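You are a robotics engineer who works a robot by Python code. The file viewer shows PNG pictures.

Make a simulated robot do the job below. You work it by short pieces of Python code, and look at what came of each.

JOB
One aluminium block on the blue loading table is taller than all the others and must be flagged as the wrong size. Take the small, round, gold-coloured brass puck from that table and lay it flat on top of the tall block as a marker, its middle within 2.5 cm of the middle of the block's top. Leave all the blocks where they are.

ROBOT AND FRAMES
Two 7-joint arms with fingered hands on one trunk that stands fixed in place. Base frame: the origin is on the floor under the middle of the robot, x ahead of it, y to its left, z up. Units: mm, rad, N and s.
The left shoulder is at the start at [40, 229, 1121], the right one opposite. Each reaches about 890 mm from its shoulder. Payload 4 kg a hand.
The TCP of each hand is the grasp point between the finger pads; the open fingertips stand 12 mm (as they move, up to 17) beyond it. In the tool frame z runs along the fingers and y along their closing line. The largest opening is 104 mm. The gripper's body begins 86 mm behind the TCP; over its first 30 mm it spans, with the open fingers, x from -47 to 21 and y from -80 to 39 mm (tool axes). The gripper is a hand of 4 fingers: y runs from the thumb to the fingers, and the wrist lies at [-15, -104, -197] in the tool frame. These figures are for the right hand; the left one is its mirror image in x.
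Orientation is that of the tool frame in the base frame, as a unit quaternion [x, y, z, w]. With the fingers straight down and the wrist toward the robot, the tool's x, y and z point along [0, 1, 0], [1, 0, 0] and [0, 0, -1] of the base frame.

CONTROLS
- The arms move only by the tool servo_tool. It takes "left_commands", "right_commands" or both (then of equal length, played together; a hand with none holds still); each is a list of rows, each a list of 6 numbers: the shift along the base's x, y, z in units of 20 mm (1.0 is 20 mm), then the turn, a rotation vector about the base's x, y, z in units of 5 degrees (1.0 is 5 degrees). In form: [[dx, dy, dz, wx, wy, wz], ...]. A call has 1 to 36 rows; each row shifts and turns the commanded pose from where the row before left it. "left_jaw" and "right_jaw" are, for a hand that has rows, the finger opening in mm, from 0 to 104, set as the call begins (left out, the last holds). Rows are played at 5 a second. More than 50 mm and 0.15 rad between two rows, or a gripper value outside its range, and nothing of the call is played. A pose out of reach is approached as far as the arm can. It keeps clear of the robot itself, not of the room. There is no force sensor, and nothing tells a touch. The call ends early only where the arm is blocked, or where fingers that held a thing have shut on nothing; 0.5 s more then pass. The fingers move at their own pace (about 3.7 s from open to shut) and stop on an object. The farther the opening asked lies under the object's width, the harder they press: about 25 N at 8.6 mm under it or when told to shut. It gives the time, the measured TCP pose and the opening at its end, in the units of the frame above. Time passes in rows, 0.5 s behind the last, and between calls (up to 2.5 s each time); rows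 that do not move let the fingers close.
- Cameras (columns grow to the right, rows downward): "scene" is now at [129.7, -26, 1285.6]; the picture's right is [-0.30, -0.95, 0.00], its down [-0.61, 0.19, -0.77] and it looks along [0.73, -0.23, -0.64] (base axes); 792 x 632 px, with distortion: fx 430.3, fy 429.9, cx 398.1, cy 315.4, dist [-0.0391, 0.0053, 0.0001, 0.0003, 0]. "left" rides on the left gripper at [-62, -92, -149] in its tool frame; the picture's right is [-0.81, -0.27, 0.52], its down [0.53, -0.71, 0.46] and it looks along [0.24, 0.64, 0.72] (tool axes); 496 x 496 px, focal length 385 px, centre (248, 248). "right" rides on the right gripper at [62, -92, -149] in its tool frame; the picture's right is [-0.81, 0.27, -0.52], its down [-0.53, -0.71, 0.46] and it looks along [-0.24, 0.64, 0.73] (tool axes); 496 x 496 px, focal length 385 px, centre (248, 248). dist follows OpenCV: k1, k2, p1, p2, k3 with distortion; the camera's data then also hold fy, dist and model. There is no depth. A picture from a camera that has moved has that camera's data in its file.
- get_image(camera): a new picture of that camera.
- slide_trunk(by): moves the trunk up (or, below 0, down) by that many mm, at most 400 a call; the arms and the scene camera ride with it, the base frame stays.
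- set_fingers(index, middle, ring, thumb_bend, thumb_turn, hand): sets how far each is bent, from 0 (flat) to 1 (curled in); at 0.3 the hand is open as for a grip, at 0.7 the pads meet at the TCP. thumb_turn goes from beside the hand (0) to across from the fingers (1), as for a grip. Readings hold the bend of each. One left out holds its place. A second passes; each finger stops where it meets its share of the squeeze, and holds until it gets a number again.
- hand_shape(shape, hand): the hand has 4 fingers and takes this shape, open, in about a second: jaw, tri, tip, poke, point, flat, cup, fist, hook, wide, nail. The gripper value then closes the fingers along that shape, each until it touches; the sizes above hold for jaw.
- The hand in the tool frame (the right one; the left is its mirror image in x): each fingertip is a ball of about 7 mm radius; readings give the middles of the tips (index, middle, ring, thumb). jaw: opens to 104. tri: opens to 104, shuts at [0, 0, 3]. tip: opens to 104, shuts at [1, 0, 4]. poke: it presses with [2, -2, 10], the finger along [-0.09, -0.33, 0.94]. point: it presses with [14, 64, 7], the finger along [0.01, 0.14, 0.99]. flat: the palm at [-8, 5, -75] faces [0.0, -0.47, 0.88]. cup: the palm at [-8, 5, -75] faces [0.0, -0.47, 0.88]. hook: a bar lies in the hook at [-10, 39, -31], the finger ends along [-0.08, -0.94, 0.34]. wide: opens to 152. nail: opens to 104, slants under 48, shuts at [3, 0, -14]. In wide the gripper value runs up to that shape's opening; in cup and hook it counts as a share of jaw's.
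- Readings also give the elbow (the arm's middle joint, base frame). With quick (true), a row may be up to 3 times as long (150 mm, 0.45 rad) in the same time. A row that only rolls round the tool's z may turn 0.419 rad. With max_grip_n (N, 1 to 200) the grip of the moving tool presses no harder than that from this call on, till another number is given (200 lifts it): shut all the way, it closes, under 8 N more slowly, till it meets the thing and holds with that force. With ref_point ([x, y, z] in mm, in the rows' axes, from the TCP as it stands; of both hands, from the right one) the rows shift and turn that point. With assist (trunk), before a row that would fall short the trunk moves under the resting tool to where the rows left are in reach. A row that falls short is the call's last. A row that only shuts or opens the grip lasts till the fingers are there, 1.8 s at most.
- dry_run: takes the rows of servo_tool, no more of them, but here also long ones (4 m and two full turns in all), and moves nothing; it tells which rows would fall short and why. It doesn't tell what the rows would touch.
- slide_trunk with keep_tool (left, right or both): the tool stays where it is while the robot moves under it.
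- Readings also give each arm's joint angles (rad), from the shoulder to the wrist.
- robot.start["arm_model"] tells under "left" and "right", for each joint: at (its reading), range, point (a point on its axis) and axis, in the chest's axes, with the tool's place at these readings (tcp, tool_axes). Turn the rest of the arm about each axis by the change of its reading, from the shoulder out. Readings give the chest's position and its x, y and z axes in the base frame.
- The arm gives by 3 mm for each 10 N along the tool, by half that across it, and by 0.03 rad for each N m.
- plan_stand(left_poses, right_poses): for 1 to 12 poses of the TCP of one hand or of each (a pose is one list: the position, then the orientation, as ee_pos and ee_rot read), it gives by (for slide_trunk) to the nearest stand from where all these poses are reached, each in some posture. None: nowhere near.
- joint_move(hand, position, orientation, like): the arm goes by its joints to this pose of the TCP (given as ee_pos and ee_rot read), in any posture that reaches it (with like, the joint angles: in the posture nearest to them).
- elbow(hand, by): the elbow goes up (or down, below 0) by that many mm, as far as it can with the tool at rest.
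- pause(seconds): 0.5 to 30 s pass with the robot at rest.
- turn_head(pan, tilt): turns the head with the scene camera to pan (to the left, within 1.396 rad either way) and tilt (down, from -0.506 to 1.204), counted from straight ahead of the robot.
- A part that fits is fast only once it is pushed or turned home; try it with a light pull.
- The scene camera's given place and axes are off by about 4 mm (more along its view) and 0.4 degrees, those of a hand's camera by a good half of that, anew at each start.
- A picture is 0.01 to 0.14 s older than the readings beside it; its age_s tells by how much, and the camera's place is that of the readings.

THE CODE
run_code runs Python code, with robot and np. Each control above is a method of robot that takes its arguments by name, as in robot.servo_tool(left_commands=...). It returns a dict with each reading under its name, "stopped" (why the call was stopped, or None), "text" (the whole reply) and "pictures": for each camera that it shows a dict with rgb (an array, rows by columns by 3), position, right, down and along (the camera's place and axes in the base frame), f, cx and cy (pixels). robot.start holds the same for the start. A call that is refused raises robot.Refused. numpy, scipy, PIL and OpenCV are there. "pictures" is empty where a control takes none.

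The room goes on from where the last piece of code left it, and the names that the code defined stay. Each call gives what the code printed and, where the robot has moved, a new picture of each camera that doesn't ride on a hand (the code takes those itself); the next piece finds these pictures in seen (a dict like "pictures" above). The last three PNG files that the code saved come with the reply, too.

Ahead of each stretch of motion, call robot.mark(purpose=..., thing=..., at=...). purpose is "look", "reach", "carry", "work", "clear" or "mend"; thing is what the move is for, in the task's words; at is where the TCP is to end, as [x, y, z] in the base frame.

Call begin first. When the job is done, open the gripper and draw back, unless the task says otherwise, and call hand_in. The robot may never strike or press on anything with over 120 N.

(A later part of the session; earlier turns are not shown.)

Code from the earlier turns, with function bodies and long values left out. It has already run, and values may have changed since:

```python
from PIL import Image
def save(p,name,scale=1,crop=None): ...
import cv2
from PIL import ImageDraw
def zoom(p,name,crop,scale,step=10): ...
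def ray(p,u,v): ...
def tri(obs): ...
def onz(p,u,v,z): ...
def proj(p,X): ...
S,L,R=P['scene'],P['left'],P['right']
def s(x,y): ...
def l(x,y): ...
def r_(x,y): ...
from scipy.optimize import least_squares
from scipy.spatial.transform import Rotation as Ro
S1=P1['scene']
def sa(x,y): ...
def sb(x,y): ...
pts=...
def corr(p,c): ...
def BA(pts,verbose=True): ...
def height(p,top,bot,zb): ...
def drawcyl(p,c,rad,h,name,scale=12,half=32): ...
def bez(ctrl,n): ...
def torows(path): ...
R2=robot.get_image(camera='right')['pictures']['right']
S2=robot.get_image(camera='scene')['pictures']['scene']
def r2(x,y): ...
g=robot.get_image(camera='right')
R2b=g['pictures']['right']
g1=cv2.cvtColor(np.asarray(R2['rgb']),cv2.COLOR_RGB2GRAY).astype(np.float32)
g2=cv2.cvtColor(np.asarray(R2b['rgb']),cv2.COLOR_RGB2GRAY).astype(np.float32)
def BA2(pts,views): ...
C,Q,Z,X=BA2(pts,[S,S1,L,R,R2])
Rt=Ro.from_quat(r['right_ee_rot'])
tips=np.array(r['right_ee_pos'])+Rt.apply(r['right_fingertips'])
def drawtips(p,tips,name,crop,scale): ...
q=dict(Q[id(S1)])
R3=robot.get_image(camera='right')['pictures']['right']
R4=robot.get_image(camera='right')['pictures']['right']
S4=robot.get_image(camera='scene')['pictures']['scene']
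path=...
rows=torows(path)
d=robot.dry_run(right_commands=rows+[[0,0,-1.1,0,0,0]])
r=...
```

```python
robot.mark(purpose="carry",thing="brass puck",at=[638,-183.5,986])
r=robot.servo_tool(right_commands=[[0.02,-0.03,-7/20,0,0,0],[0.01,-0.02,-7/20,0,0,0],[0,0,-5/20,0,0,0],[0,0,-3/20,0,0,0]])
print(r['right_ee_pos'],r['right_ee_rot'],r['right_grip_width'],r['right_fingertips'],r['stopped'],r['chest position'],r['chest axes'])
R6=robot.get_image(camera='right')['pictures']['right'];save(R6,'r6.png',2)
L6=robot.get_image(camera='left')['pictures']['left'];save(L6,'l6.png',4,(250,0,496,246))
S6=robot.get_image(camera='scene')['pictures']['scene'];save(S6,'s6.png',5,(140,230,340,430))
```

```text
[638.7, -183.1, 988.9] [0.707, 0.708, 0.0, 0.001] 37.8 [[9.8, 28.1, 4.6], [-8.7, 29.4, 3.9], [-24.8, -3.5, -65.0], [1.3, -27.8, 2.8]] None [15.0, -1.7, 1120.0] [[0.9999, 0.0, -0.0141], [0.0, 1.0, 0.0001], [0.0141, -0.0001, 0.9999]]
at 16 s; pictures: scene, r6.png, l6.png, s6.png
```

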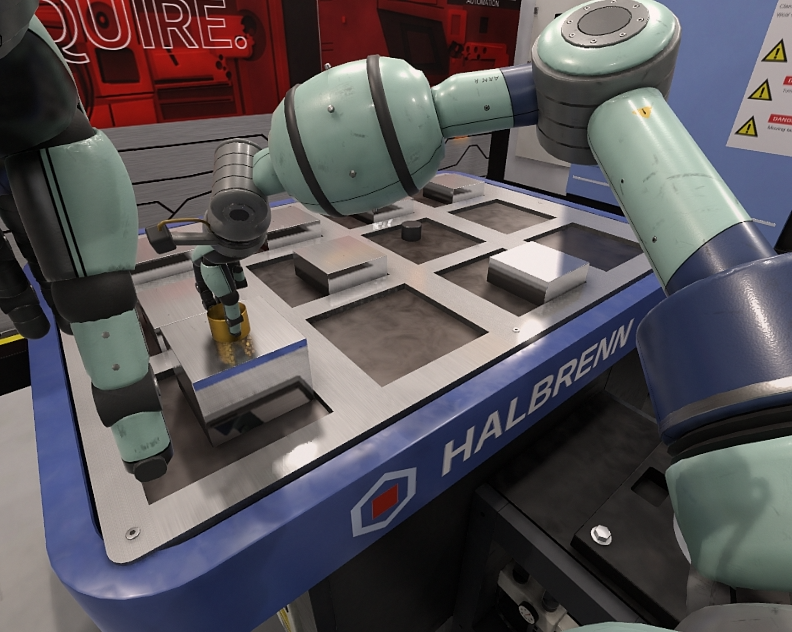

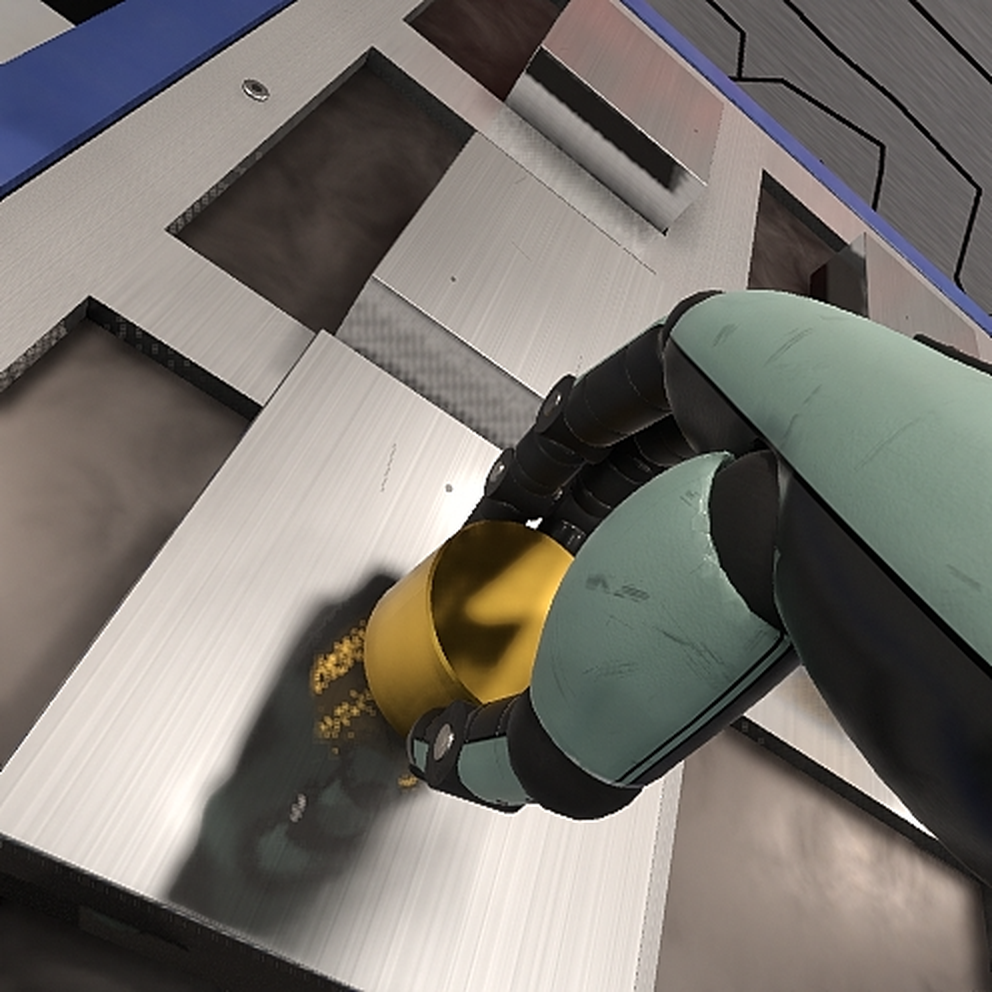

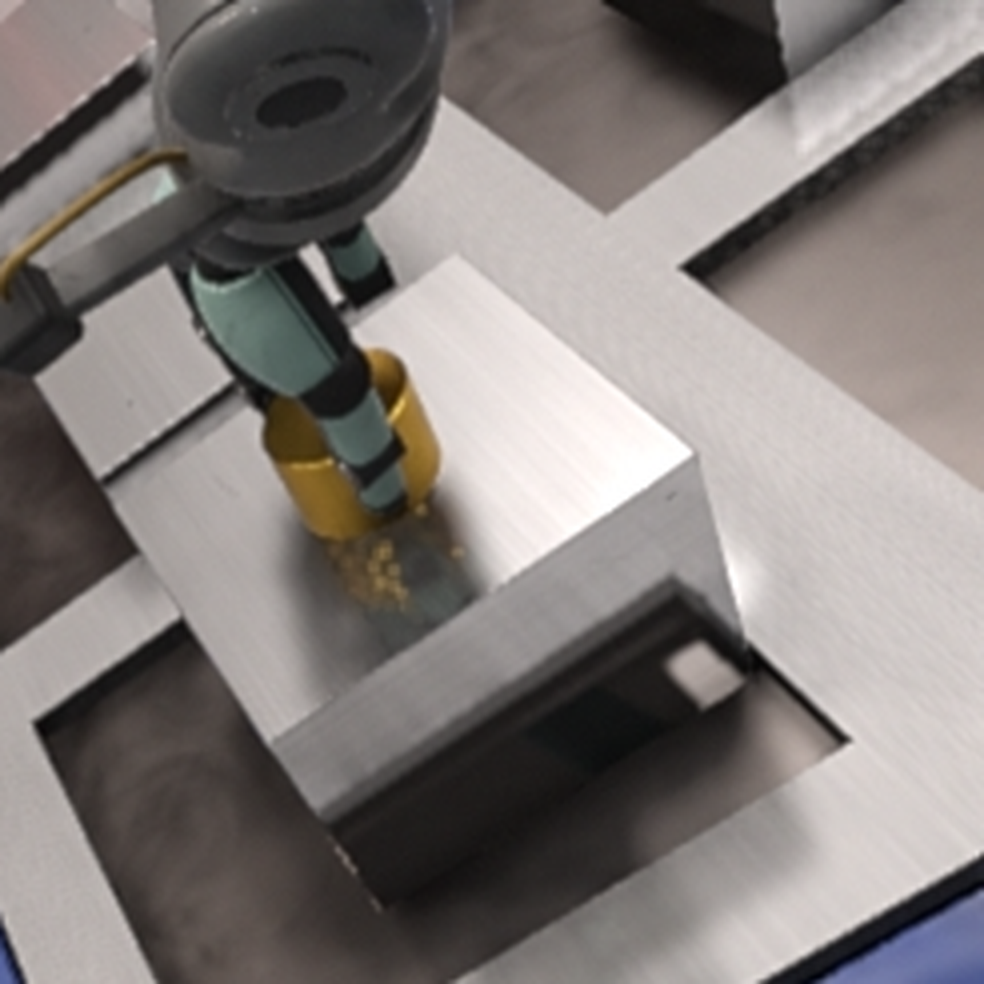

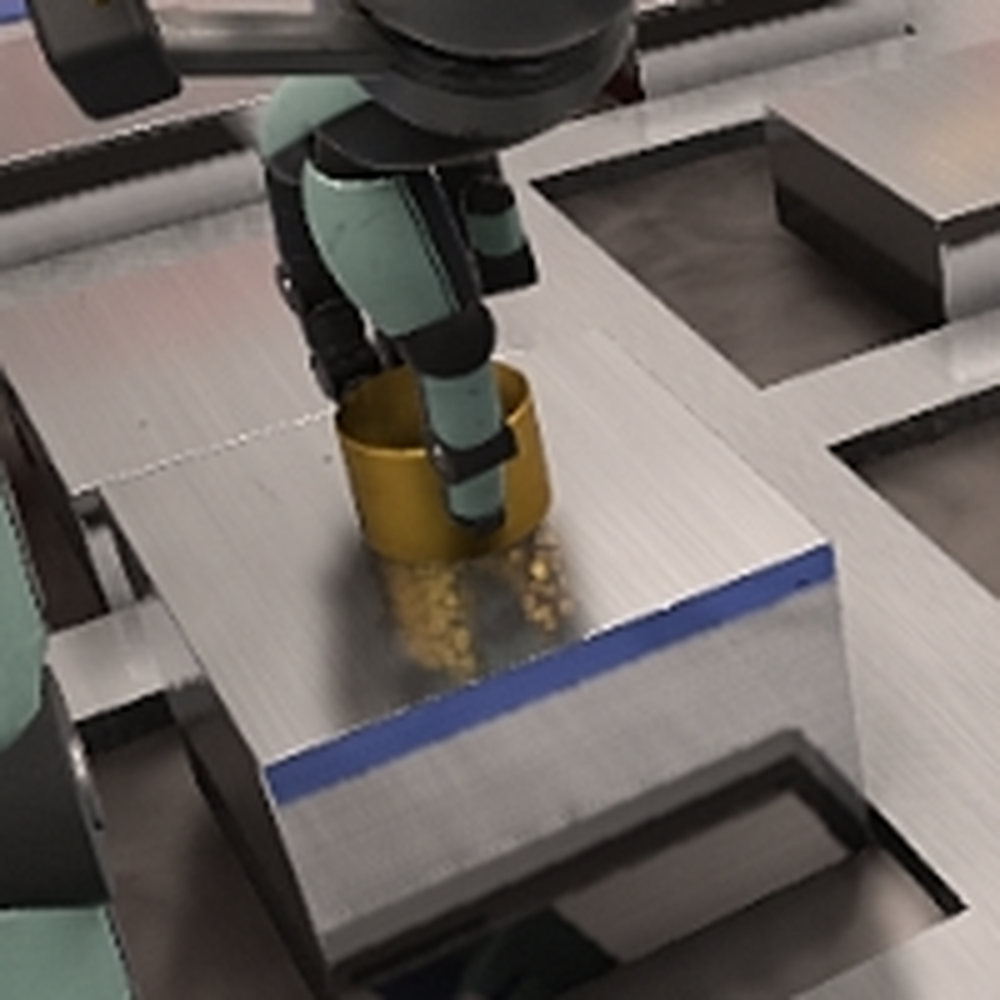

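```python
end=[590,-310,1120]
rows=torows(bez([[640,-184,986],[640,-184,1070],[635,-200,1110],end],10))
d=robot.dry_run(right_commands=rows);print(d['text'])
robot.mark(purpose="clear",thing="brass puck",at=end)
r=robot.servo_tool(right_commands=[[0]*6],right_jaw=85)
print(r['right_ee_pos'],r['right_grip_width'],r['stopped'])
if d['text'].startswith('every row') and r['right_grip_width']>70:
    r=robot.servo_tool(right_commands=rows)
    print(r['right_ee_pos'],r['right_grip_width'],r['stopped'])
R7=robot.get_image(camera='right')['pictures']['right'];save(R7,'r7.png',2)
L7=robot.get_image(camera='left')['pictures']['left'];save(L7,'l7.png',4,(250,0,496,246))
S7=robot.get_image(camera='scene')['pictures']['scene'];save(S7,'s7.png',5,(140,230,340,430))
```

```text
every row is in reach
right fingertips at the last pose, as now bent (base frame): [[616.0, -301.0, 1117.0], [617.0, -319.0, 1117.0], [584.0, -335.0, 1186.0], [560.0, -309.0, 1118.0]]
[637.5, -184.1, 987.3] 85.0 None
[587.8, -310.7, 1121.9] 84.6 None
at 20 s; pictures: scene, r7.png, l7.png, s7.png
```

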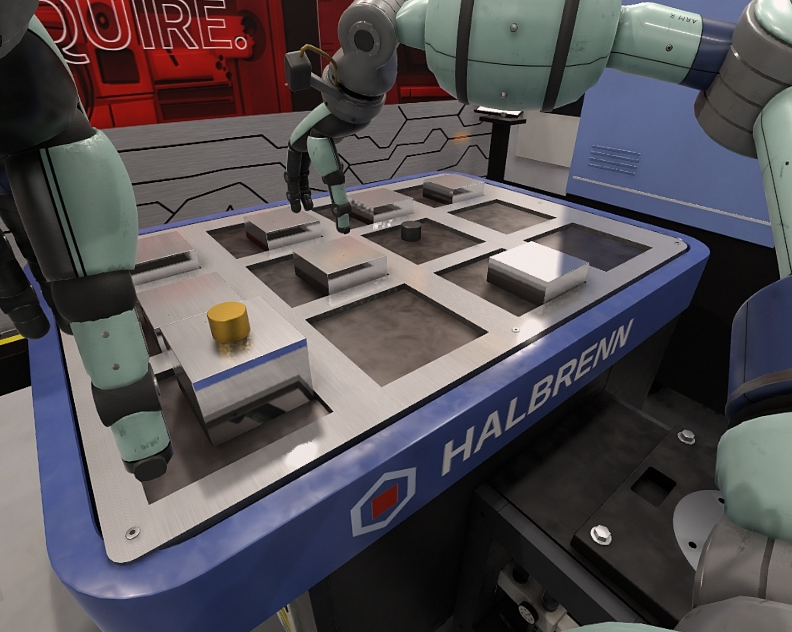

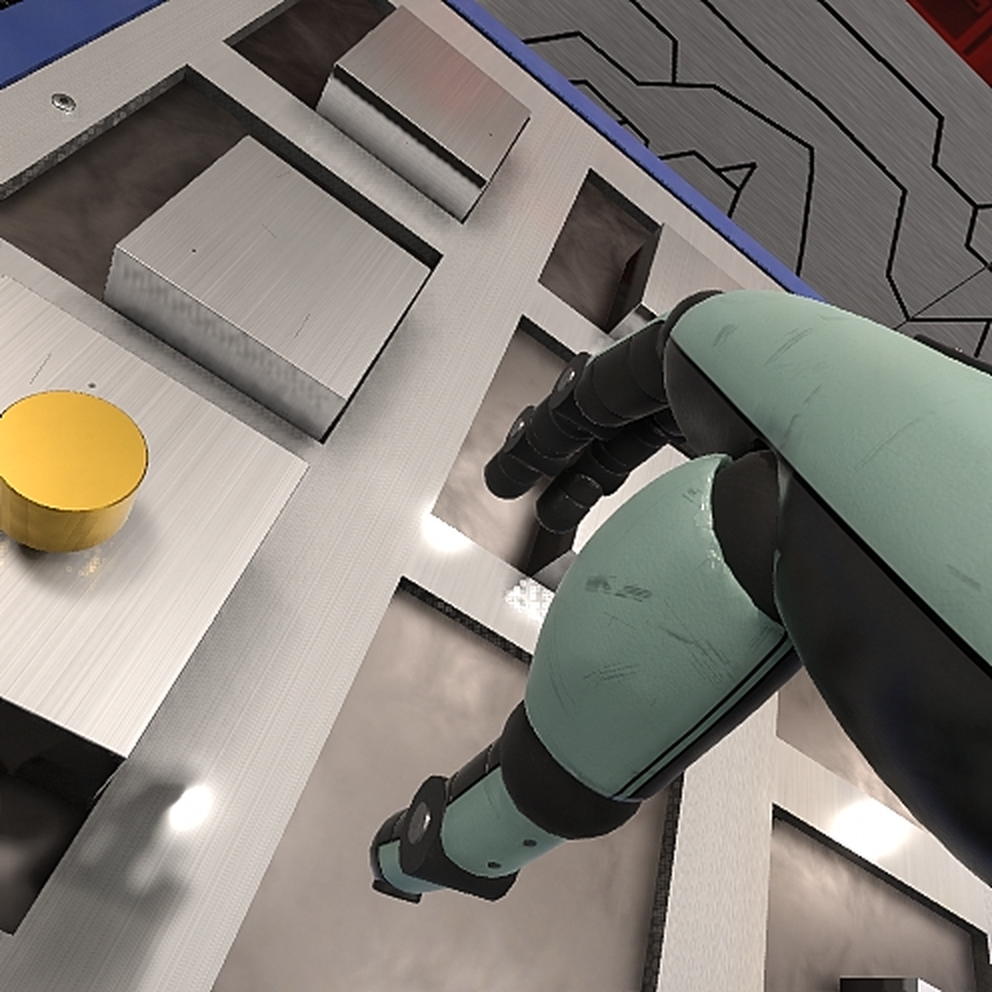

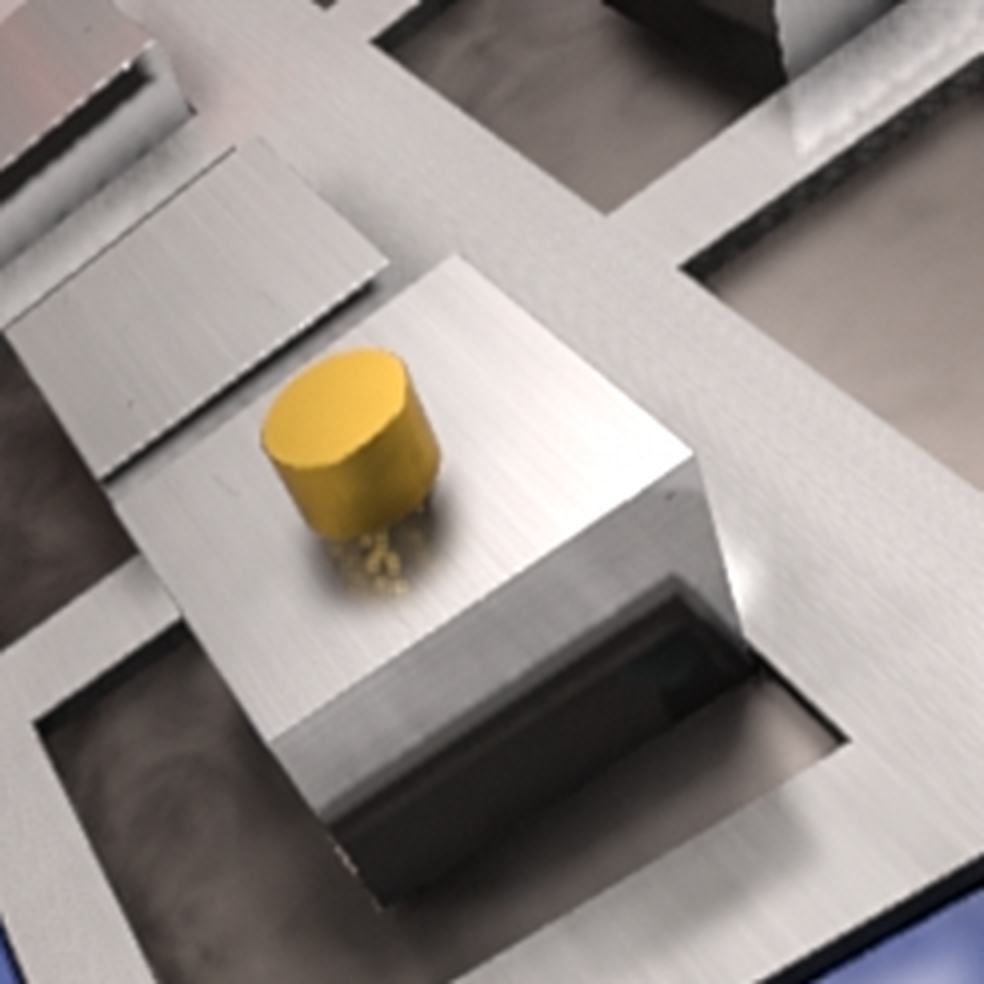

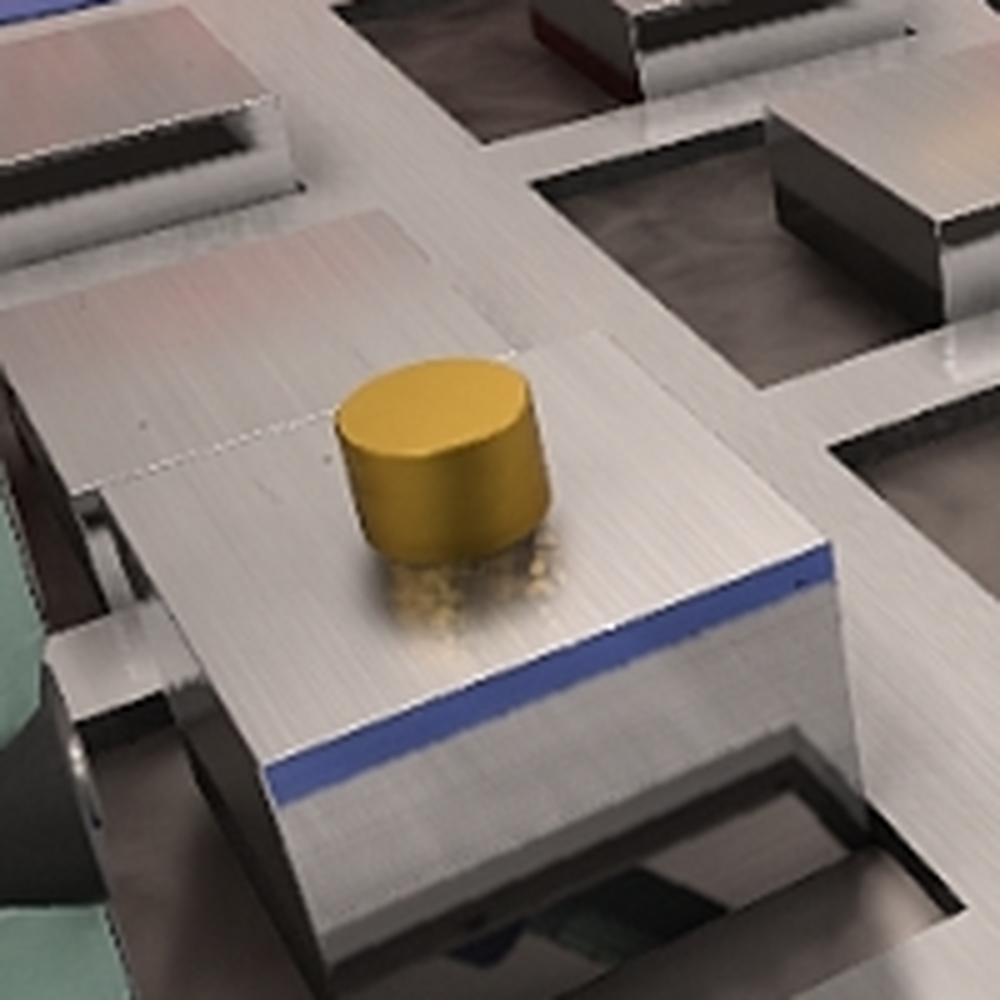

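```python
Sq,Lq,Rq=corr(S7,C['scene']),corr(L7,C['left']),corr(R7,C['right'])
s7=lambda x,y:(Sq,140+x/5-.5,230+y/5-.5); l7=lambda x,y:(Lq,250+x/4-.5,y/4-.5); r7=lambda x,y:(Rq,x/2-.5,y/2-.5)
pk=tri([s7(434,406),l7(335,406),r7(68,449)]);BR=tri([s7(600,329),l7(457,254),r7(309,463)]);FR=tri([s7(831,541),l7(694,454),r7(126,758)]);BL=tri([s7(102,488),l7(108,488),r7(3,277)])
c=(FR[0]+BL[0])/2
print(pk,BR,FR,BL,c,'offset',pk[0]-c,sep='\n')
```

```text
(array([ 635.96, -183.99, 1004.78]), [1.7, 0.8, 1.3])
(array([ 711.26, -256.08,  969.52]), [1.7, 0.6, 1.1])
(array([ 564.72, -257.33,  968.86]), [1.9, 0.8, 1.2])
(array([ 707.82, -111.  ,  974.36]), [3.7, 5.2, 1.6])
[ 636.27 -184.17  971.61]
offset
[-0.31  0.17 33.17]
at 20 s; pictures: none, as the robot has not moved
```

Request:
hand_in()

```text
Handed in.
```

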